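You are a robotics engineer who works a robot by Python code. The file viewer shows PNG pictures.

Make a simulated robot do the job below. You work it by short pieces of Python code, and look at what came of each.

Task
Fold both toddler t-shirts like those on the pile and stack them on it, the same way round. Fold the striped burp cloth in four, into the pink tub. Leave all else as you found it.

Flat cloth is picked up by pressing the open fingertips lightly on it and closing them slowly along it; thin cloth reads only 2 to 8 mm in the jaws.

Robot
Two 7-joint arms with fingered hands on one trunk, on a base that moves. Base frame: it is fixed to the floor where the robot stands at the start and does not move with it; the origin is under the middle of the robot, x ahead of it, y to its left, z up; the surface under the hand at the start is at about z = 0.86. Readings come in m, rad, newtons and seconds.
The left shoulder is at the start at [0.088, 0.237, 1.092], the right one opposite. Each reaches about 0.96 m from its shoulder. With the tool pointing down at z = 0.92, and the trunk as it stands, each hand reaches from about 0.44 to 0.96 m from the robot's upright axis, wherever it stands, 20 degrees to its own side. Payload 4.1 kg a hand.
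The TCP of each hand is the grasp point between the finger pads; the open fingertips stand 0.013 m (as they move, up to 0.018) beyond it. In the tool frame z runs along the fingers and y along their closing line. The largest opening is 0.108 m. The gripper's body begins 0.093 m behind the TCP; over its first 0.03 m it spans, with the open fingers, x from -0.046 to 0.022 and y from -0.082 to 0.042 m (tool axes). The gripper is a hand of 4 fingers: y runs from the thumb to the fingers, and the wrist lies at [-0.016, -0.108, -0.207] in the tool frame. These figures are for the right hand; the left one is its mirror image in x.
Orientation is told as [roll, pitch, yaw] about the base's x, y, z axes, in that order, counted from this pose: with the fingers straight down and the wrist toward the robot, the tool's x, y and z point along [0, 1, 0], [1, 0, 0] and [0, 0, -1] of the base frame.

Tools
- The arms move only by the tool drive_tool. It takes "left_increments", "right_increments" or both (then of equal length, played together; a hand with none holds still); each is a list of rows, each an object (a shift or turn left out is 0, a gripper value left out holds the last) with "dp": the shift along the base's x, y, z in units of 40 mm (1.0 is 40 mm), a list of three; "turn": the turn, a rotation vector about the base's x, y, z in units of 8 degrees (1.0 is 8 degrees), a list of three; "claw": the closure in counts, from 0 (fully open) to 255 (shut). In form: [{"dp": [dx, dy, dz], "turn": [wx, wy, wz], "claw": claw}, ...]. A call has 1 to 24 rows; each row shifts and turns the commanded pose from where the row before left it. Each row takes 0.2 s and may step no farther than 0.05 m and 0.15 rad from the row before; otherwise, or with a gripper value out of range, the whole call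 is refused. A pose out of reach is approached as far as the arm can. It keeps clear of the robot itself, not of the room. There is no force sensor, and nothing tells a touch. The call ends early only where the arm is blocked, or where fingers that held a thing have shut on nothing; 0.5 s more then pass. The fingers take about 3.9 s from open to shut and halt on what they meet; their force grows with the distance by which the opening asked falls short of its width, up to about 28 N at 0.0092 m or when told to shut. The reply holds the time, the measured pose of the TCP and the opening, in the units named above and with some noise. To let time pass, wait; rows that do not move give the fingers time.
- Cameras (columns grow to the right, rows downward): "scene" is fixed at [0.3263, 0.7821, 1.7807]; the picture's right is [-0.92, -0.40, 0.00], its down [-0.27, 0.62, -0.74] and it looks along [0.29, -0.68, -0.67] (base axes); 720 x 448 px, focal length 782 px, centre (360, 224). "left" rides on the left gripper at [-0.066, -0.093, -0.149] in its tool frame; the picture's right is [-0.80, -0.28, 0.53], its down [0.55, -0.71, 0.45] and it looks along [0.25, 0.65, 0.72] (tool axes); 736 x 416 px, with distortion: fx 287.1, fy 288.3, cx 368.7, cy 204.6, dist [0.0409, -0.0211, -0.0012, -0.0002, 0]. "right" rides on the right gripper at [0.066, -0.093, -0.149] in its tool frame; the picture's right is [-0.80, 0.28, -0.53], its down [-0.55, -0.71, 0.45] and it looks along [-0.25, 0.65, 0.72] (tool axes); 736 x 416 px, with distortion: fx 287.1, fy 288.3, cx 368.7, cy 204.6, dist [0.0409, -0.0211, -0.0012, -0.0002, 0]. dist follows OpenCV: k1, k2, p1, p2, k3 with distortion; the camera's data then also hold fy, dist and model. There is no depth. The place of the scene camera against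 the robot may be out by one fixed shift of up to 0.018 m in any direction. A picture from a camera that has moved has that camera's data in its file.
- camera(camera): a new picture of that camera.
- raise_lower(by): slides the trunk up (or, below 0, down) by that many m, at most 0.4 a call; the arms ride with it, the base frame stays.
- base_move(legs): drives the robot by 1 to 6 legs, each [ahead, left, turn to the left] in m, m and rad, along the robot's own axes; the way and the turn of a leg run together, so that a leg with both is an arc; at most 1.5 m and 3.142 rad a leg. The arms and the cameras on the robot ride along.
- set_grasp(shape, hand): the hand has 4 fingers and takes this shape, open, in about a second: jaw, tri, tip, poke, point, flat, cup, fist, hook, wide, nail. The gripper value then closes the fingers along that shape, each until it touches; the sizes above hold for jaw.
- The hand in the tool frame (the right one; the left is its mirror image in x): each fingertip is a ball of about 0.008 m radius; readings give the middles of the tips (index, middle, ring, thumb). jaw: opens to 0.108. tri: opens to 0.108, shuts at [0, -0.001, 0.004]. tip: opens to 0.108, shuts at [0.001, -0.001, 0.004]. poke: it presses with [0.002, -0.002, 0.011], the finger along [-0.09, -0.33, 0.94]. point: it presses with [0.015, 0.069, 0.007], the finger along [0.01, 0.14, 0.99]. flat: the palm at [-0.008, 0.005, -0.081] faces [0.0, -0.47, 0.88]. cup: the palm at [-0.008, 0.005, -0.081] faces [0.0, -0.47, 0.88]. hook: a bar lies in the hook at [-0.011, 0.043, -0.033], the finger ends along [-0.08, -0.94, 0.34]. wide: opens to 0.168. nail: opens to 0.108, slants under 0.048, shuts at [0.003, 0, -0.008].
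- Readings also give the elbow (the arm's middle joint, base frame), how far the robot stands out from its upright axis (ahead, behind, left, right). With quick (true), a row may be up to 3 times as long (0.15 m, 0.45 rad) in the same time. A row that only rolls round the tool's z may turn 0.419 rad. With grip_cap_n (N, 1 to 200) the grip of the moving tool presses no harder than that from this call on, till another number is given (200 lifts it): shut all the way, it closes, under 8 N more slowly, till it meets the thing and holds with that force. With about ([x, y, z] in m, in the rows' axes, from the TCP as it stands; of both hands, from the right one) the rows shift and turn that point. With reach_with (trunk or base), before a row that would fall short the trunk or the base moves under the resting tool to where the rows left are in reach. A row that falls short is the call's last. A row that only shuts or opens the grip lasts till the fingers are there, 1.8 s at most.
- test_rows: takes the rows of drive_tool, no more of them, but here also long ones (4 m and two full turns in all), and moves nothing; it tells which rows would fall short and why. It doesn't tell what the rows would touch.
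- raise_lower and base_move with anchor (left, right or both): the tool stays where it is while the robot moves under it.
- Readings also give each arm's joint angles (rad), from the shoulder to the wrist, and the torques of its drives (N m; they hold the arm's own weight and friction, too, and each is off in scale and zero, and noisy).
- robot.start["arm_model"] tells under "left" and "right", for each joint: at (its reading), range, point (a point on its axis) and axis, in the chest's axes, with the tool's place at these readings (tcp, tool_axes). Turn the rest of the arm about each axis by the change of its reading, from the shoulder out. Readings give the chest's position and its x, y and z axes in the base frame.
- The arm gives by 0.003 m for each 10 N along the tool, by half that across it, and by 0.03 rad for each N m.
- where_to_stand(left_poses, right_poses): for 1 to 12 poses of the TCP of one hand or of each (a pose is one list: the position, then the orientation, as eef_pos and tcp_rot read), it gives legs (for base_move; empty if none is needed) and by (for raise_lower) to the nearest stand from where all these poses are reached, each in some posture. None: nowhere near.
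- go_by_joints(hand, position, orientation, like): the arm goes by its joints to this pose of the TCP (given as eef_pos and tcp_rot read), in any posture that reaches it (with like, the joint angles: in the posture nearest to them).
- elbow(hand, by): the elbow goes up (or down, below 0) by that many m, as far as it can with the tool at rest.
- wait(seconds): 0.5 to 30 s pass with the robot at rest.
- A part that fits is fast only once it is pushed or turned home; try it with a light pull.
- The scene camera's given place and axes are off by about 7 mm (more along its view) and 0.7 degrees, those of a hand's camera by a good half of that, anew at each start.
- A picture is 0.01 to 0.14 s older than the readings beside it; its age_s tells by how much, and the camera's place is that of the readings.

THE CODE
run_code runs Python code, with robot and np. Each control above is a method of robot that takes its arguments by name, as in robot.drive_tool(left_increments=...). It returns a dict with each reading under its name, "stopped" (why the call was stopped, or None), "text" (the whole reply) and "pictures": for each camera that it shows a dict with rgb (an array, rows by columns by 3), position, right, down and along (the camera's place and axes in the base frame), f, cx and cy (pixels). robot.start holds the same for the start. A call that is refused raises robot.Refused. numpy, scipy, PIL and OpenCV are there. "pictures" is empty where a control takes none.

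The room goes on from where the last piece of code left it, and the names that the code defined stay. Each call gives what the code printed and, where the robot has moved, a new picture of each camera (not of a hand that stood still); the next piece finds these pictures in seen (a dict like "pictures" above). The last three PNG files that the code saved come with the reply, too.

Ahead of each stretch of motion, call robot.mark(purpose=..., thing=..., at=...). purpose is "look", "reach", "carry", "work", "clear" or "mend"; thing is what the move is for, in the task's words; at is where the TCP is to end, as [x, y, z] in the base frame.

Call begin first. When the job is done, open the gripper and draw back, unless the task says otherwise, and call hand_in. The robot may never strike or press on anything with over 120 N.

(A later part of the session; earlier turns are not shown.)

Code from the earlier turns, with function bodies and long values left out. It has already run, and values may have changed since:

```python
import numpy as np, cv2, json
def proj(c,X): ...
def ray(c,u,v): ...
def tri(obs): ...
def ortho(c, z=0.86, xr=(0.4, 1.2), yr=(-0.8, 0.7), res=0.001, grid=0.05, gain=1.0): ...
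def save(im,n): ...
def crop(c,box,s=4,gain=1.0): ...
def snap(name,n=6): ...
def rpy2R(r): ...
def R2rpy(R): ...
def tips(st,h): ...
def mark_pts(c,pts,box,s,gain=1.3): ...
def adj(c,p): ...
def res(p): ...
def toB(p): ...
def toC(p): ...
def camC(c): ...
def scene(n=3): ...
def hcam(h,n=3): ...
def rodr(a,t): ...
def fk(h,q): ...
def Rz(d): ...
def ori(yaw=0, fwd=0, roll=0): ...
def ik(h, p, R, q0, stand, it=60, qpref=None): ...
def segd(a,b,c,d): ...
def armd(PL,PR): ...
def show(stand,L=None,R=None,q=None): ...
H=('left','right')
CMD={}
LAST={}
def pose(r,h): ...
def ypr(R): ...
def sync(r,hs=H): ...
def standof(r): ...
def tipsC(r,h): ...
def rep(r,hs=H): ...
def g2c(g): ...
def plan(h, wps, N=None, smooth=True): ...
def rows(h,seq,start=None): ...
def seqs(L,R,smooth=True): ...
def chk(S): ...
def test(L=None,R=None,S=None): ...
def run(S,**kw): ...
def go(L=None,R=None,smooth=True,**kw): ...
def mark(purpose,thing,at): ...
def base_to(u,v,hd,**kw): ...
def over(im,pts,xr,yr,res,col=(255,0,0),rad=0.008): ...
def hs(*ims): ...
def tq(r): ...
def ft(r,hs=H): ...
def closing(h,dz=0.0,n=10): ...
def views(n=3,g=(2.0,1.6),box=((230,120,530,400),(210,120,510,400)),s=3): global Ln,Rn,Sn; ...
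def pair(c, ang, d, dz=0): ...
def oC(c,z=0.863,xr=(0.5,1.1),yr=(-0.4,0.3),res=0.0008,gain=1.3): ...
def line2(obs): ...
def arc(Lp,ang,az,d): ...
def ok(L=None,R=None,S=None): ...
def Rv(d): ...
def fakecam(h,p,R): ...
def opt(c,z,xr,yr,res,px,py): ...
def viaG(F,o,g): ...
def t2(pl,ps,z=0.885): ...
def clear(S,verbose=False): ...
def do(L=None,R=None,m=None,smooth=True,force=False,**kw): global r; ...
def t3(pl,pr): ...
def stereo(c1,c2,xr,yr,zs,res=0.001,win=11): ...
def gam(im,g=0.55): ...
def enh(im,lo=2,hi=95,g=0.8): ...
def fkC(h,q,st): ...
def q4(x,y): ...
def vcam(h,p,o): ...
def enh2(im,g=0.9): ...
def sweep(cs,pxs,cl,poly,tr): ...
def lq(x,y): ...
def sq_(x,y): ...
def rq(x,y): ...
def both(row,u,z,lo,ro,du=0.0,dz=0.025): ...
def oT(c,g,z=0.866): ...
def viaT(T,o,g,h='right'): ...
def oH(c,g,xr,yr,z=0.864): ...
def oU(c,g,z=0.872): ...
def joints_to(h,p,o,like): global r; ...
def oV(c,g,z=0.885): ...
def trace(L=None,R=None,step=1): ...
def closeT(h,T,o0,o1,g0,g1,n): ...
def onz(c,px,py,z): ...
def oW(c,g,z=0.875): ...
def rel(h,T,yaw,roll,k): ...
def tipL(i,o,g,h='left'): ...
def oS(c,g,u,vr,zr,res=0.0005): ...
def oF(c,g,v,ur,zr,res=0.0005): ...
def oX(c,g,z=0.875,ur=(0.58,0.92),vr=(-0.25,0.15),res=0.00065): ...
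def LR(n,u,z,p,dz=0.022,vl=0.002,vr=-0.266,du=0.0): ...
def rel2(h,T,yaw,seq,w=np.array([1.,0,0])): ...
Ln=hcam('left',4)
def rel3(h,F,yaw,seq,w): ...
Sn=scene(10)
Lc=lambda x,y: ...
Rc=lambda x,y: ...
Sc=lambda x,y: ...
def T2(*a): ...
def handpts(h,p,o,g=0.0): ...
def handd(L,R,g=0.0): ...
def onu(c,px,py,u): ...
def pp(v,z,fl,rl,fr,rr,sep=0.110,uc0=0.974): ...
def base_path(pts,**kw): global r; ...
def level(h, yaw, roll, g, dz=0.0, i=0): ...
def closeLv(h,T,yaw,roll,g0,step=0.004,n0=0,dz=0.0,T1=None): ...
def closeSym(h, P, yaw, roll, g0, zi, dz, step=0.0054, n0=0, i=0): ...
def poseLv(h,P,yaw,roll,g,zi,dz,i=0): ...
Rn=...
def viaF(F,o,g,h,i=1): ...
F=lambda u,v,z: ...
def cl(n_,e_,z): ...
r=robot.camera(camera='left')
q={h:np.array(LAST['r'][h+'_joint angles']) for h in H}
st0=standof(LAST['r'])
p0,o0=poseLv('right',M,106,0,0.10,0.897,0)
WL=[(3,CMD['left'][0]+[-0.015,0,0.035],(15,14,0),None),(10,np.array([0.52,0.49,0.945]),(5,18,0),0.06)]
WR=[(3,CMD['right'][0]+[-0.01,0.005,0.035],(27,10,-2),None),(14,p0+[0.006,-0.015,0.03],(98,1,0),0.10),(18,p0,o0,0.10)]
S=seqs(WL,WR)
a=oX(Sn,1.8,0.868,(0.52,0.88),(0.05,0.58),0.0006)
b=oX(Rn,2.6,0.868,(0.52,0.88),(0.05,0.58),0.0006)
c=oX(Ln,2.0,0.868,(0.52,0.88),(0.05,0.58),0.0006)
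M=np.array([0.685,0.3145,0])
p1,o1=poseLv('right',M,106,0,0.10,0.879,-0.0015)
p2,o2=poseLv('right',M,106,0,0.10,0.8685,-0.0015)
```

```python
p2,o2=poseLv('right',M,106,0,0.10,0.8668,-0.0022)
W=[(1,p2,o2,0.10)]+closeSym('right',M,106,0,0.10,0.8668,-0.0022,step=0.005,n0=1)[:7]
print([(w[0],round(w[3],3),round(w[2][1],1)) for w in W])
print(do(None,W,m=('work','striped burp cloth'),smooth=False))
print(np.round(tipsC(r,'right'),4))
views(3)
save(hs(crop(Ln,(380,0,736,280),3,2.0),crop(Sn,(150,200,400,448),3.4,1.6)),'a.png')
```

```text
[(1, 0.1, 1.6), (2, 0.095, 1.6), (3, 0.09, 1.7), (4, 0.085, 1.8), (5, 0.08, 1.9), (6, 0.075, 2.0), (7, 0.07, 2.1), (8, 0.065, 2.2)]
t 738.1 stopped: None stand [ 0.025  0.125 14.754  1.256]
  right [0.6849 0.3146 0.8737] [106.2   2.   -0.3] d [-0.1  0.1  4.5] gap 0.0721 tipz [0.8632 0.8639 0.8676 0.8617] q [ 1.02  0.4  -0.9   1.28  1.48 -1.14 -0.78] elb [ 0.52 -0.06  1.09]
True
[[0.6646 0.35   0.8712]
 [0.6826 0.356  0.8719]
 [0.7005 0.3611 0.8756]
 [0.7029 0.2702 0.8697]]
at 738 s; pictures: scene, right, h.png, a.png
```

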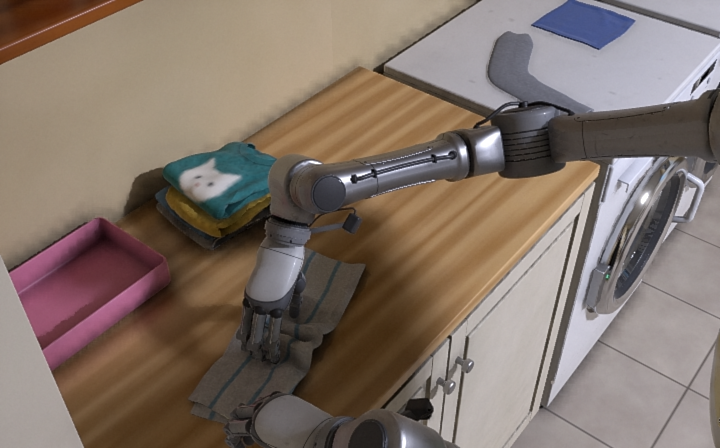

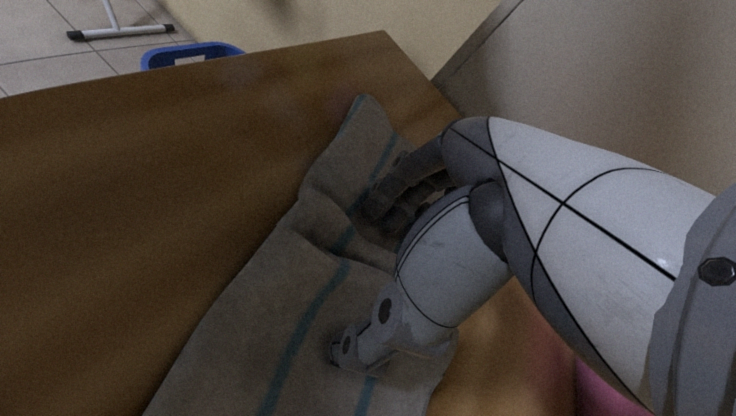

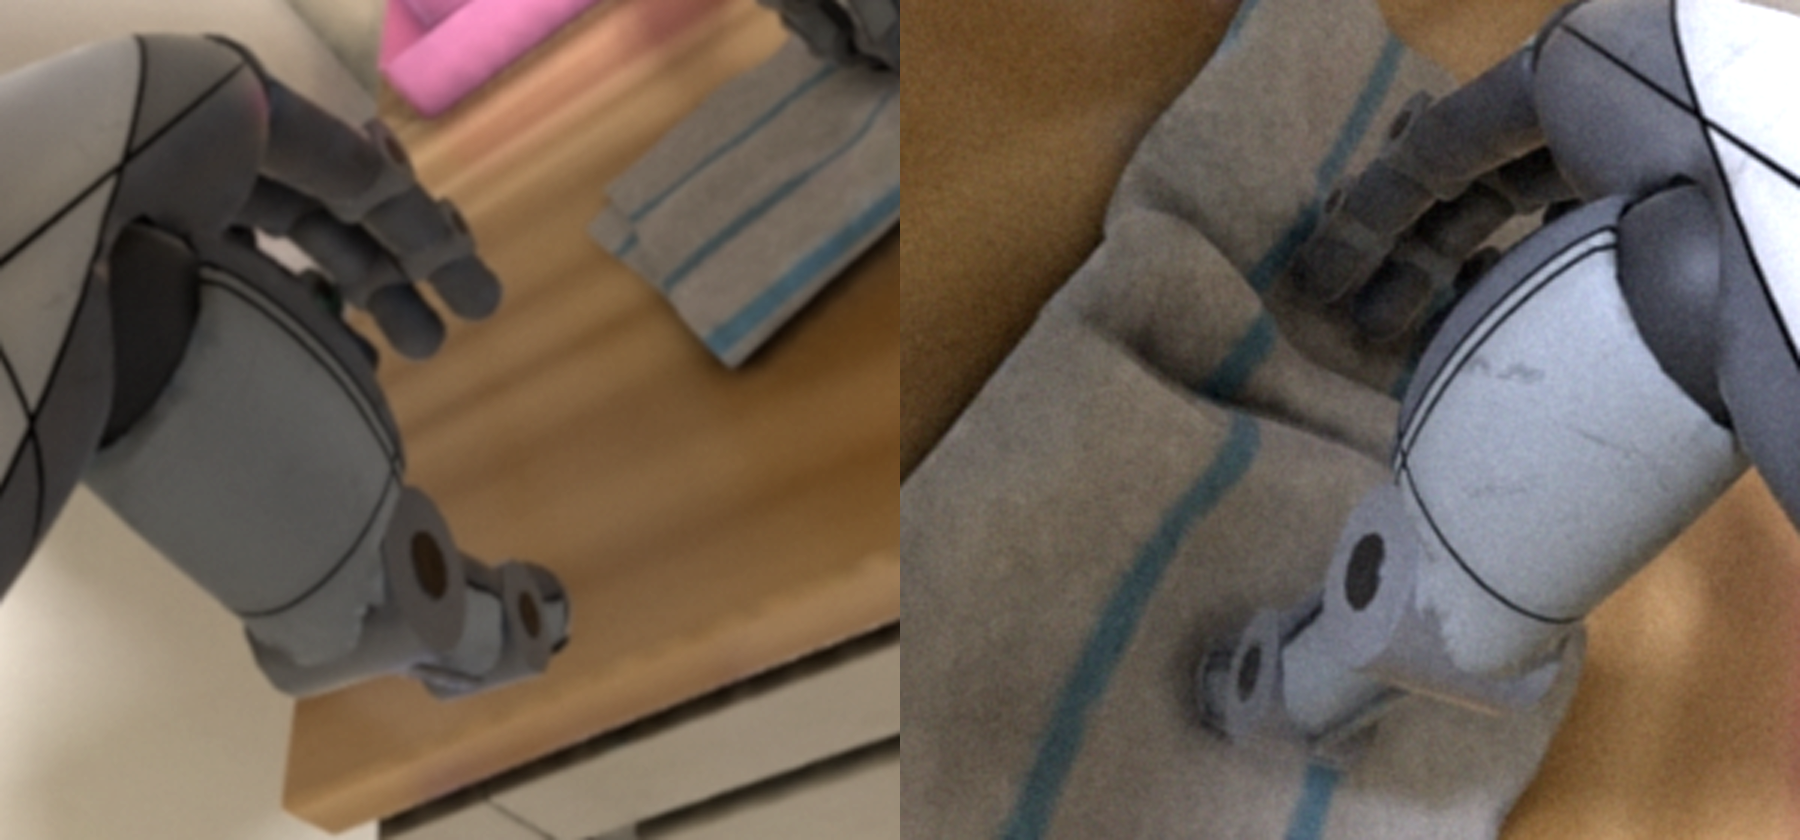

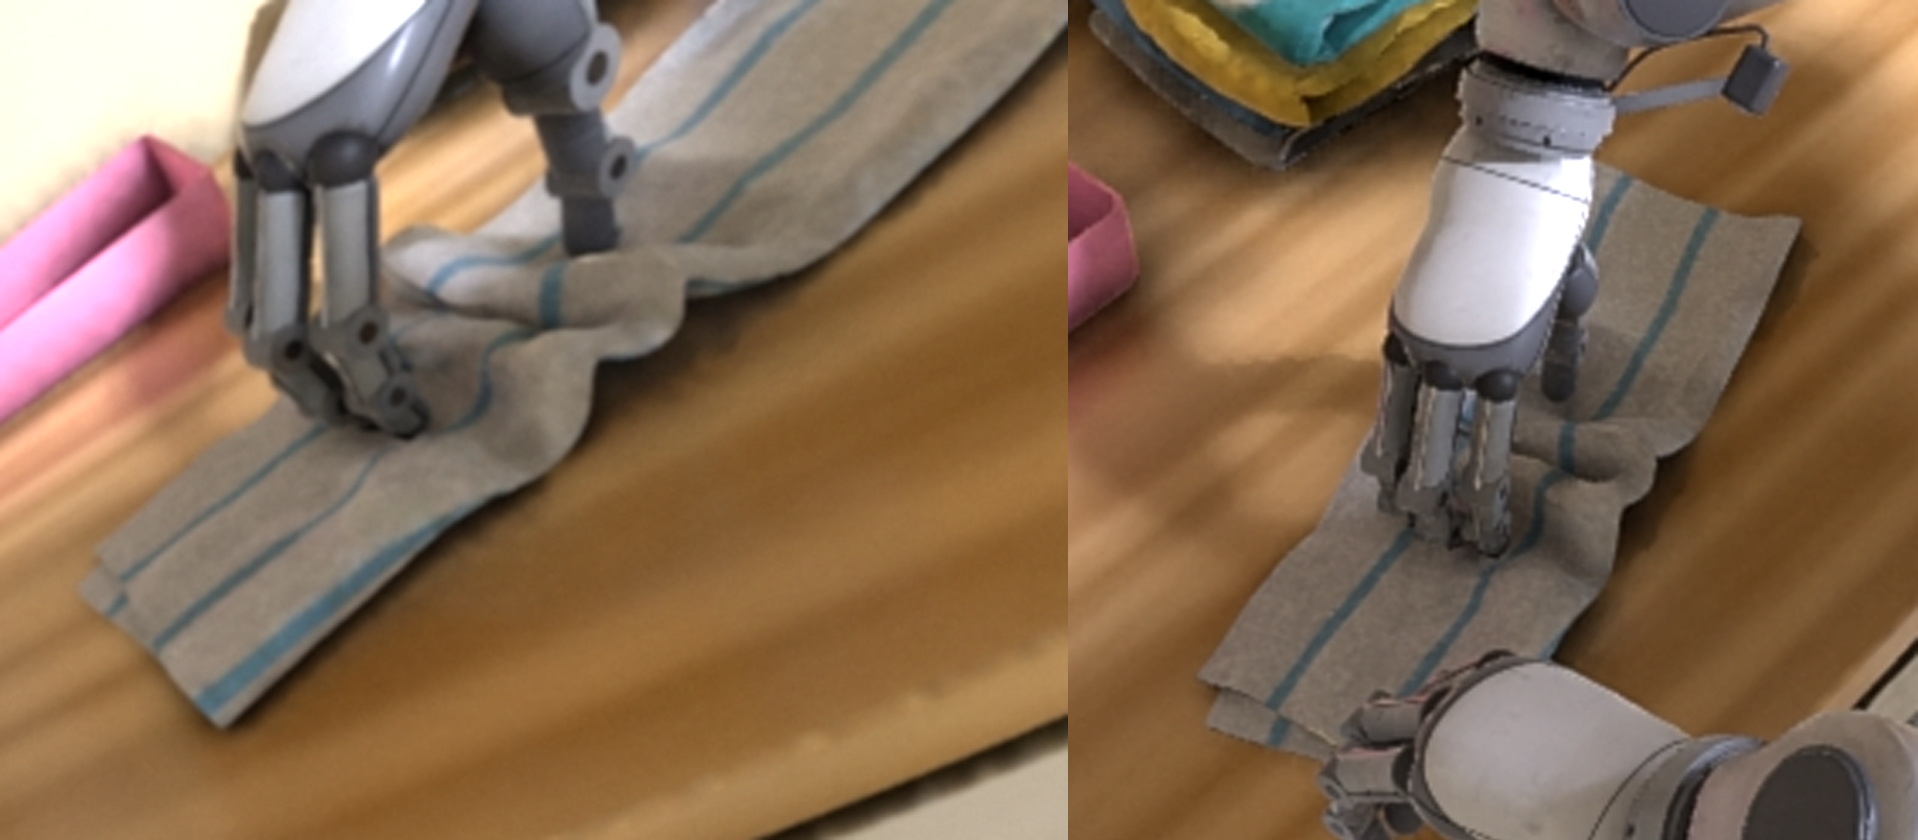

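```python
views(8)
ur,vr=(0.59,0.80),(0.20,0.44)
ims=[]
for z in (0.868,0.885):
    ims.append(hs(oX(Sn,1.7,z,ur,vr,0.0004),oX(Rn,2.6,z,ur,vr,0.0004),oX(Ln,1.9,z,ur,vr,0.0004)))
save(np.vstack(ims),'a.png')
save(hs(crop(Ln,(480,30,680,190),5,2.0),crop(Rn,(260,140,460,340),4,2.8)),'b.png')
save(oX(Sn,1.8,0.866,(0.52,0.88),(0.05,0.58),0.0005),'c.png')
```

```text
at 738 s; pictures: a.png, b.png, c.png
```

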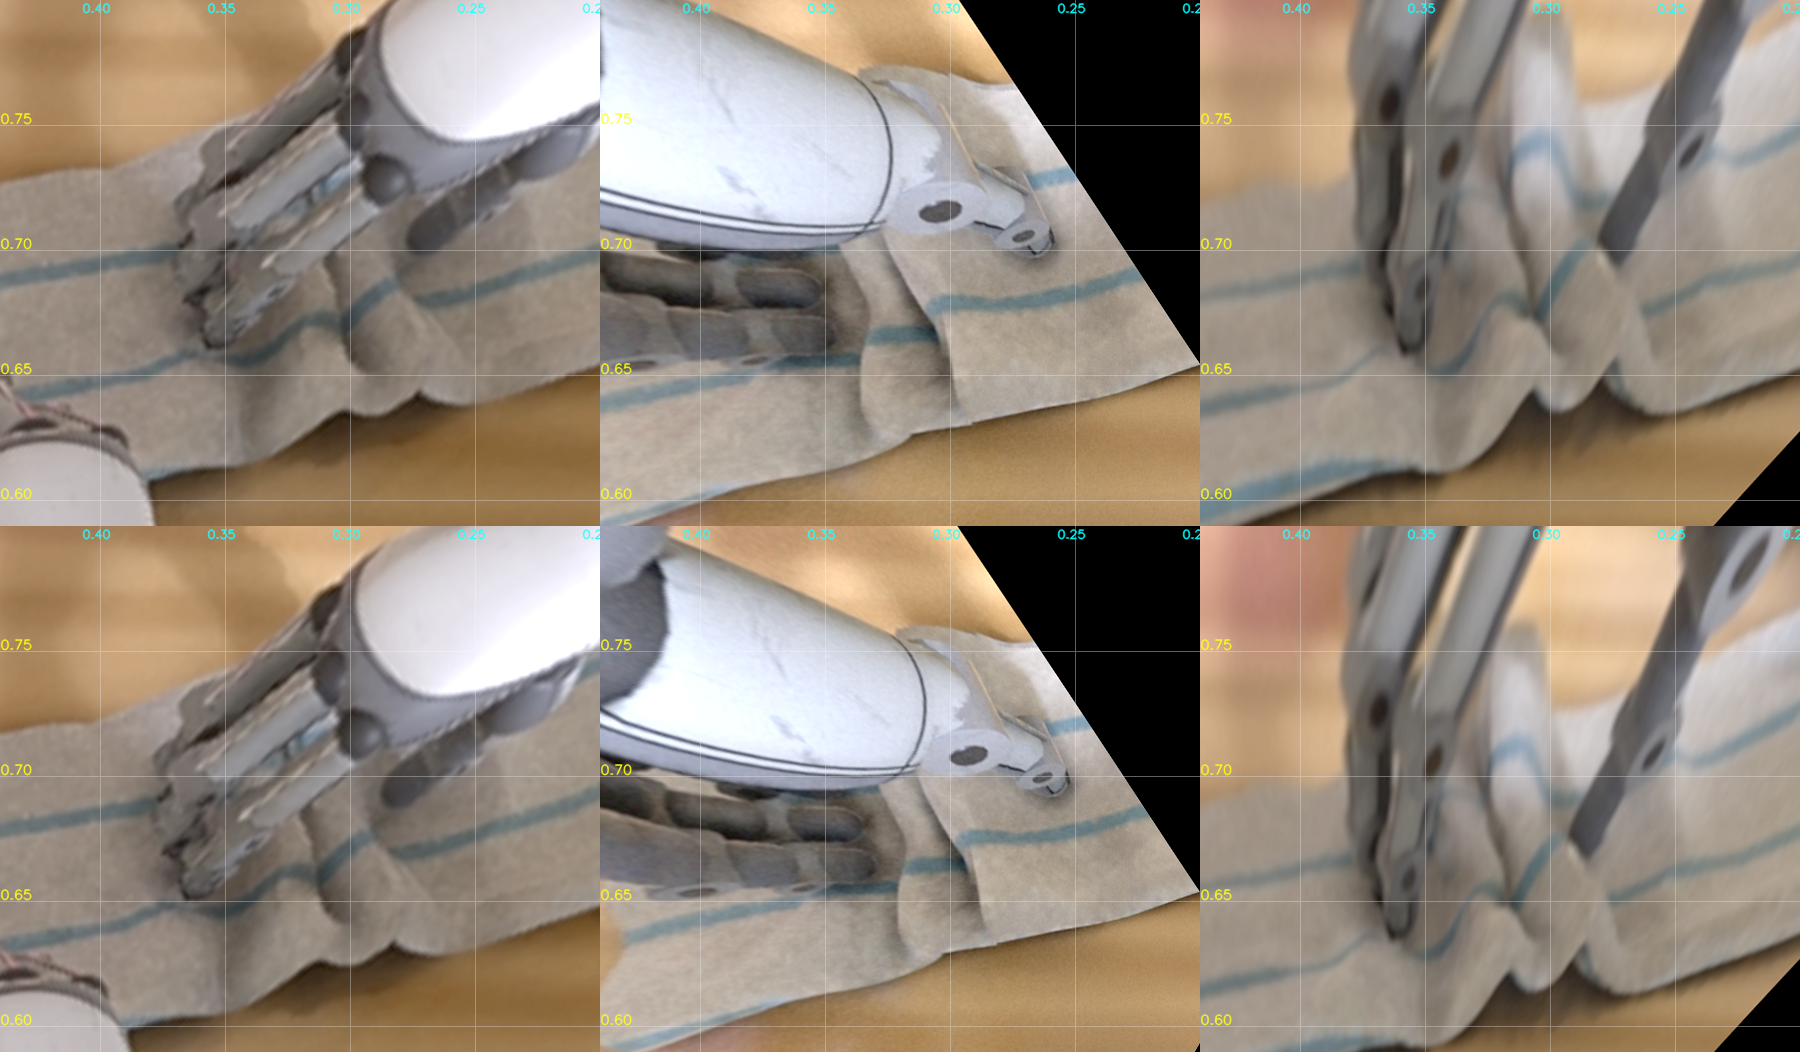

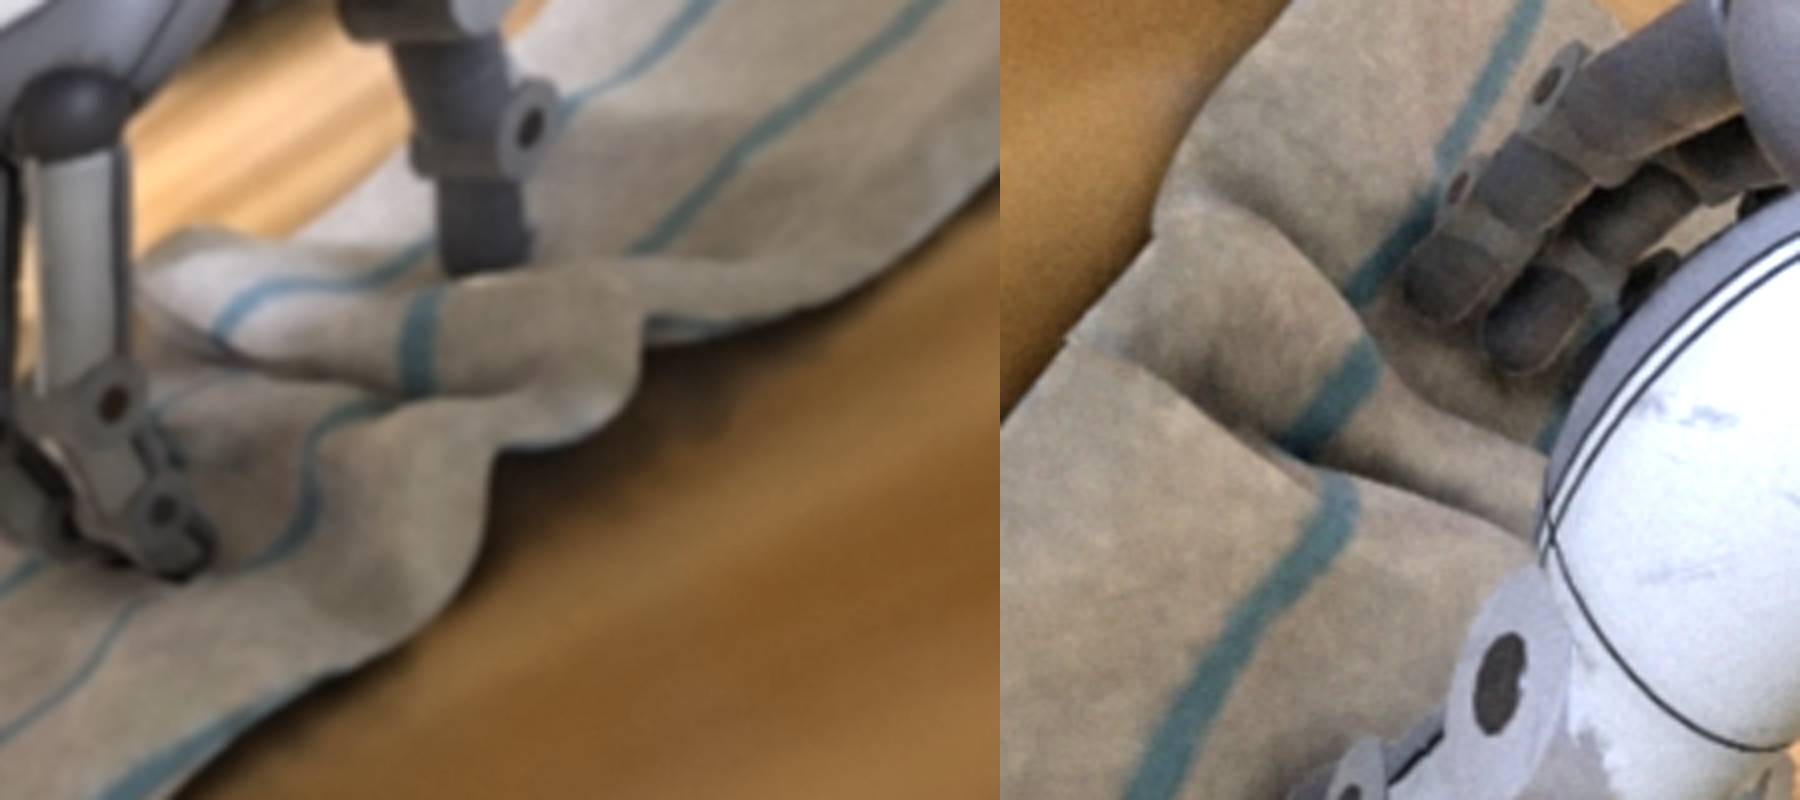

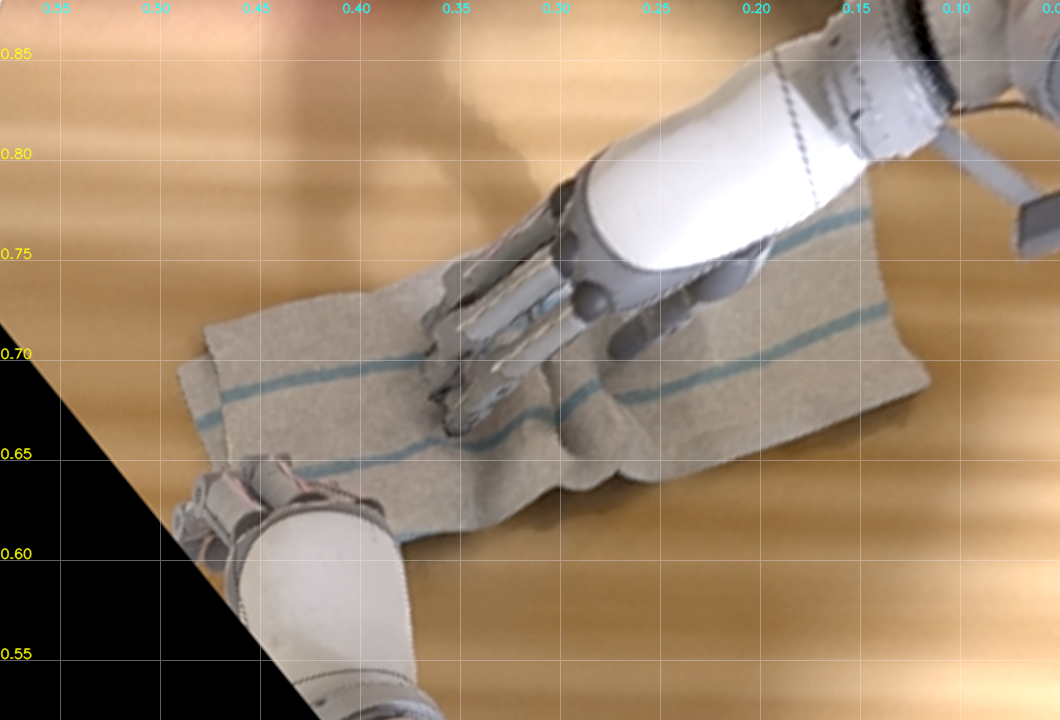

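```python
es=np.array([np.cos(np.radians(106)),np.sin(np.radians(106)),0]); ns=np.array([np.cos(np.radians(16)),np.sin(np.radians(16)),0])
W=[]
for k,g in enumerate((0.074,0.081,0.088,0.095,0.102),1):
    sh=max(g-0.072,0)/2
    p,o=poseLv('right',M+es*sh,106,0,g,0.8675,0.0); W.append((k,p,o,g))
print(do(None,W,m=('mend','striped burp cloth'),smooth=False))
print(np.round(tipsC(r,'right'),4))
views(4)
save(hs(crop(Ln,(380,0,736,280),3,2.0),crop(Sn,(150,200,400,448),3.4,1.6)),'a.png')
save(oX(Sn,1.8,0.866,(0.52,0.88),(0.05,0.58),0.0005),'c.png')
```

```text
t 739.7 stopped: None stand [ 0.025  0.125 14.754  1.256]
  right [0.6815 0.3278 0.8725] [ 1.061e+02  7.000e-01 -1.000e-01] d [ 0.6 -1.1  1.5] gap 0.0985 tipz [0.8604 0.8612 0.8652 0.8619] q [ 1.03  0.37 -0.92  1.26  1.46 -1.15 -0.76] elb [ 0.52 -0.05  1.1 ]
True
[[0.6575 0.38   0.8684]
 [0.6743 0.3876 0.8692]
 [0.6927 0.3898 0.8732]
 [0.7052 0.2725 0.8699]]
at 740 s; pictures: scene, right, h.png, a.png, c.png
```

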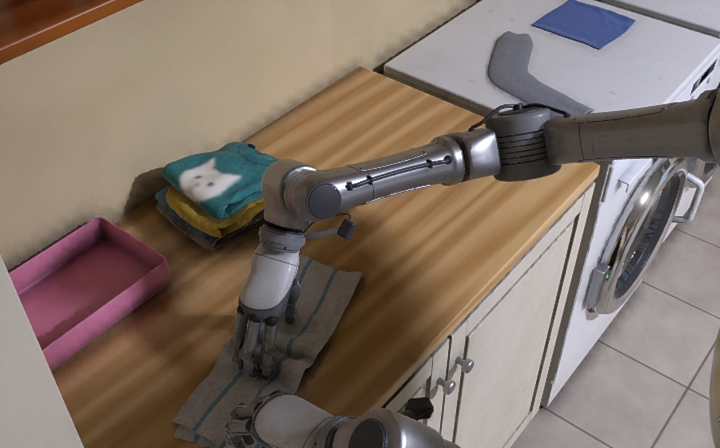

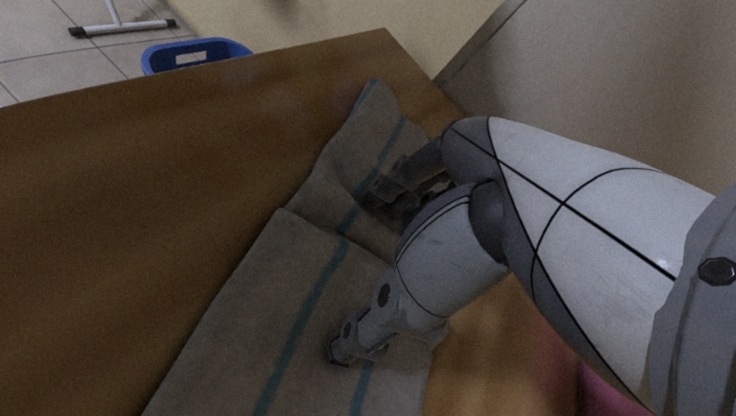

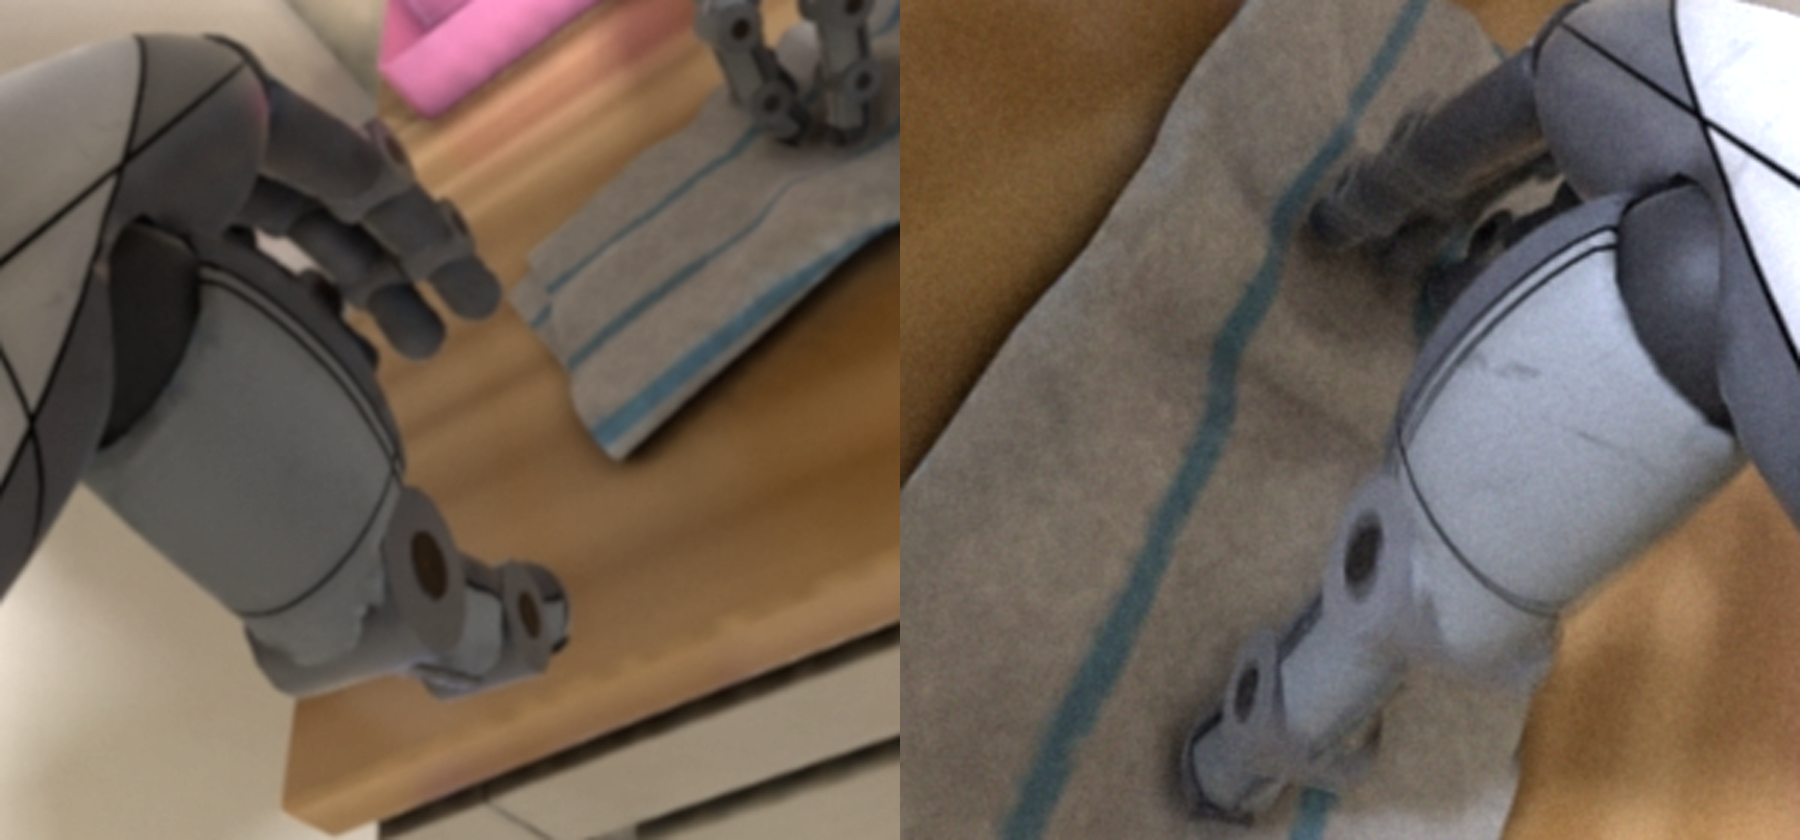

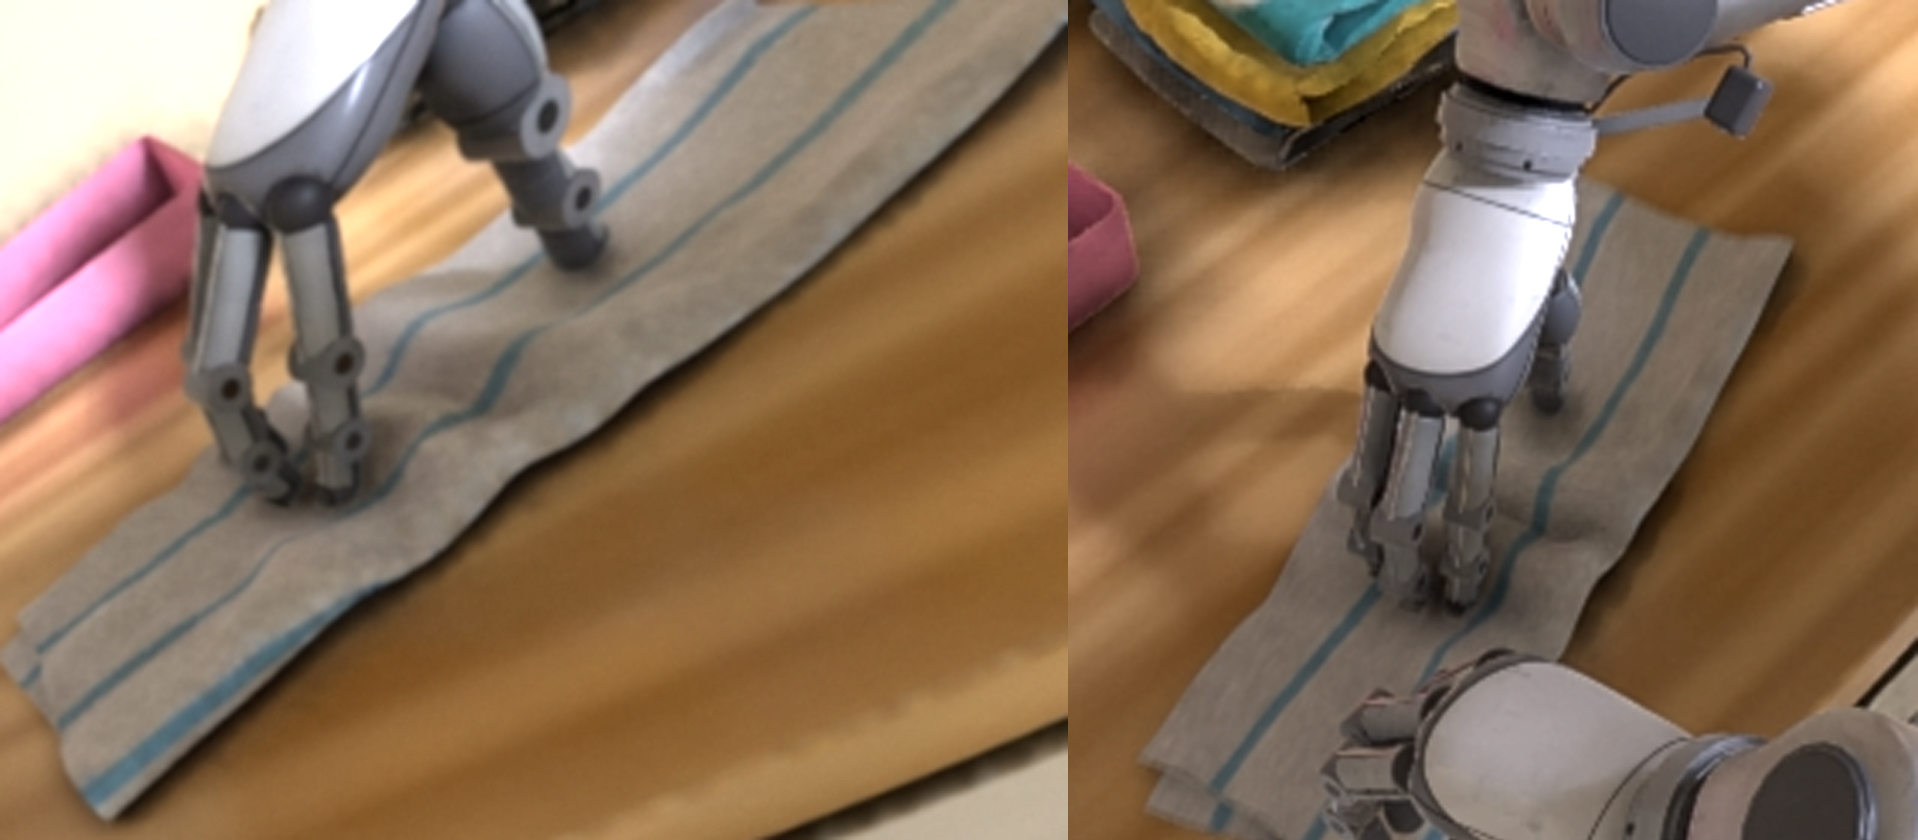

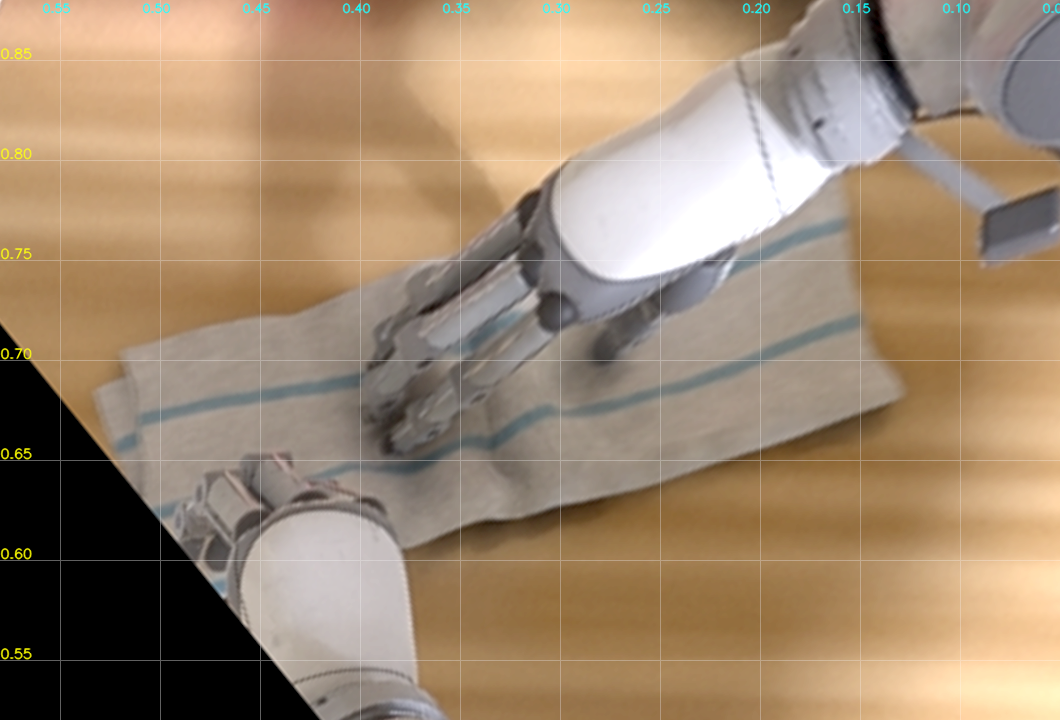

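```python
M2=np.array([0.683,0.3305,0])-0.006*es
pa,oa=poseLv('right',M+es*0.015,106,0,0.10,0.889,0.0)
pb,ob=poseLv('right',M2,106,0,0.052,0.892,-0.0008)
print(do(None,[(3,pa,oa,0.102),(12,pb,ob,0.052)],m=('reach','striped burp cloth')))
print(np.round(tipsC(r,'right'),4))
views(5)
save(hs(crop(Ln,(380,0,736,280),3,2.0),crop(Sn,(150,200,400,448),3.4,1.6)),'a.png')
a=oX(Sn,1.8,0.868,(0.55,0.85),(0.08,0.56),0.0005);b=oX(Ln,1.9,0.868,(0.55,0.85),(0.08,0.56),0.0005);c=oX(Rn,2.6,0.868,(0.55,0.85),(0.08,0.56),0.0005)
save(np.vstack([hs(a,b),hs(c,c*0)]),'c.png')
```

```text
t 743.5 stopped: None stand [ 0.025  0.125 14.754  1.256]
  right [0.6851 0.3226 0.895 ] [106.1   1.5   0. ] d [ 0.5 -2.1 -0.1] gap 0.0544 tipz [0.8838 0.8838 0.8881 0.8833] q [ 1.04  0.4  -0.89  1.29  1.48 -1.18 -0.74] elb [ 0.52 -0.06  1.1 ]
True
[[0.6667 0.3546 0.8918]
 [0.6861 0.3579 0.8918]
 [0.7023 0.3627 0.8961]
 [0.697  0.2909 0.8913]]
at 743 s; pictures: scene, right, h.png, a.png, c.png
```

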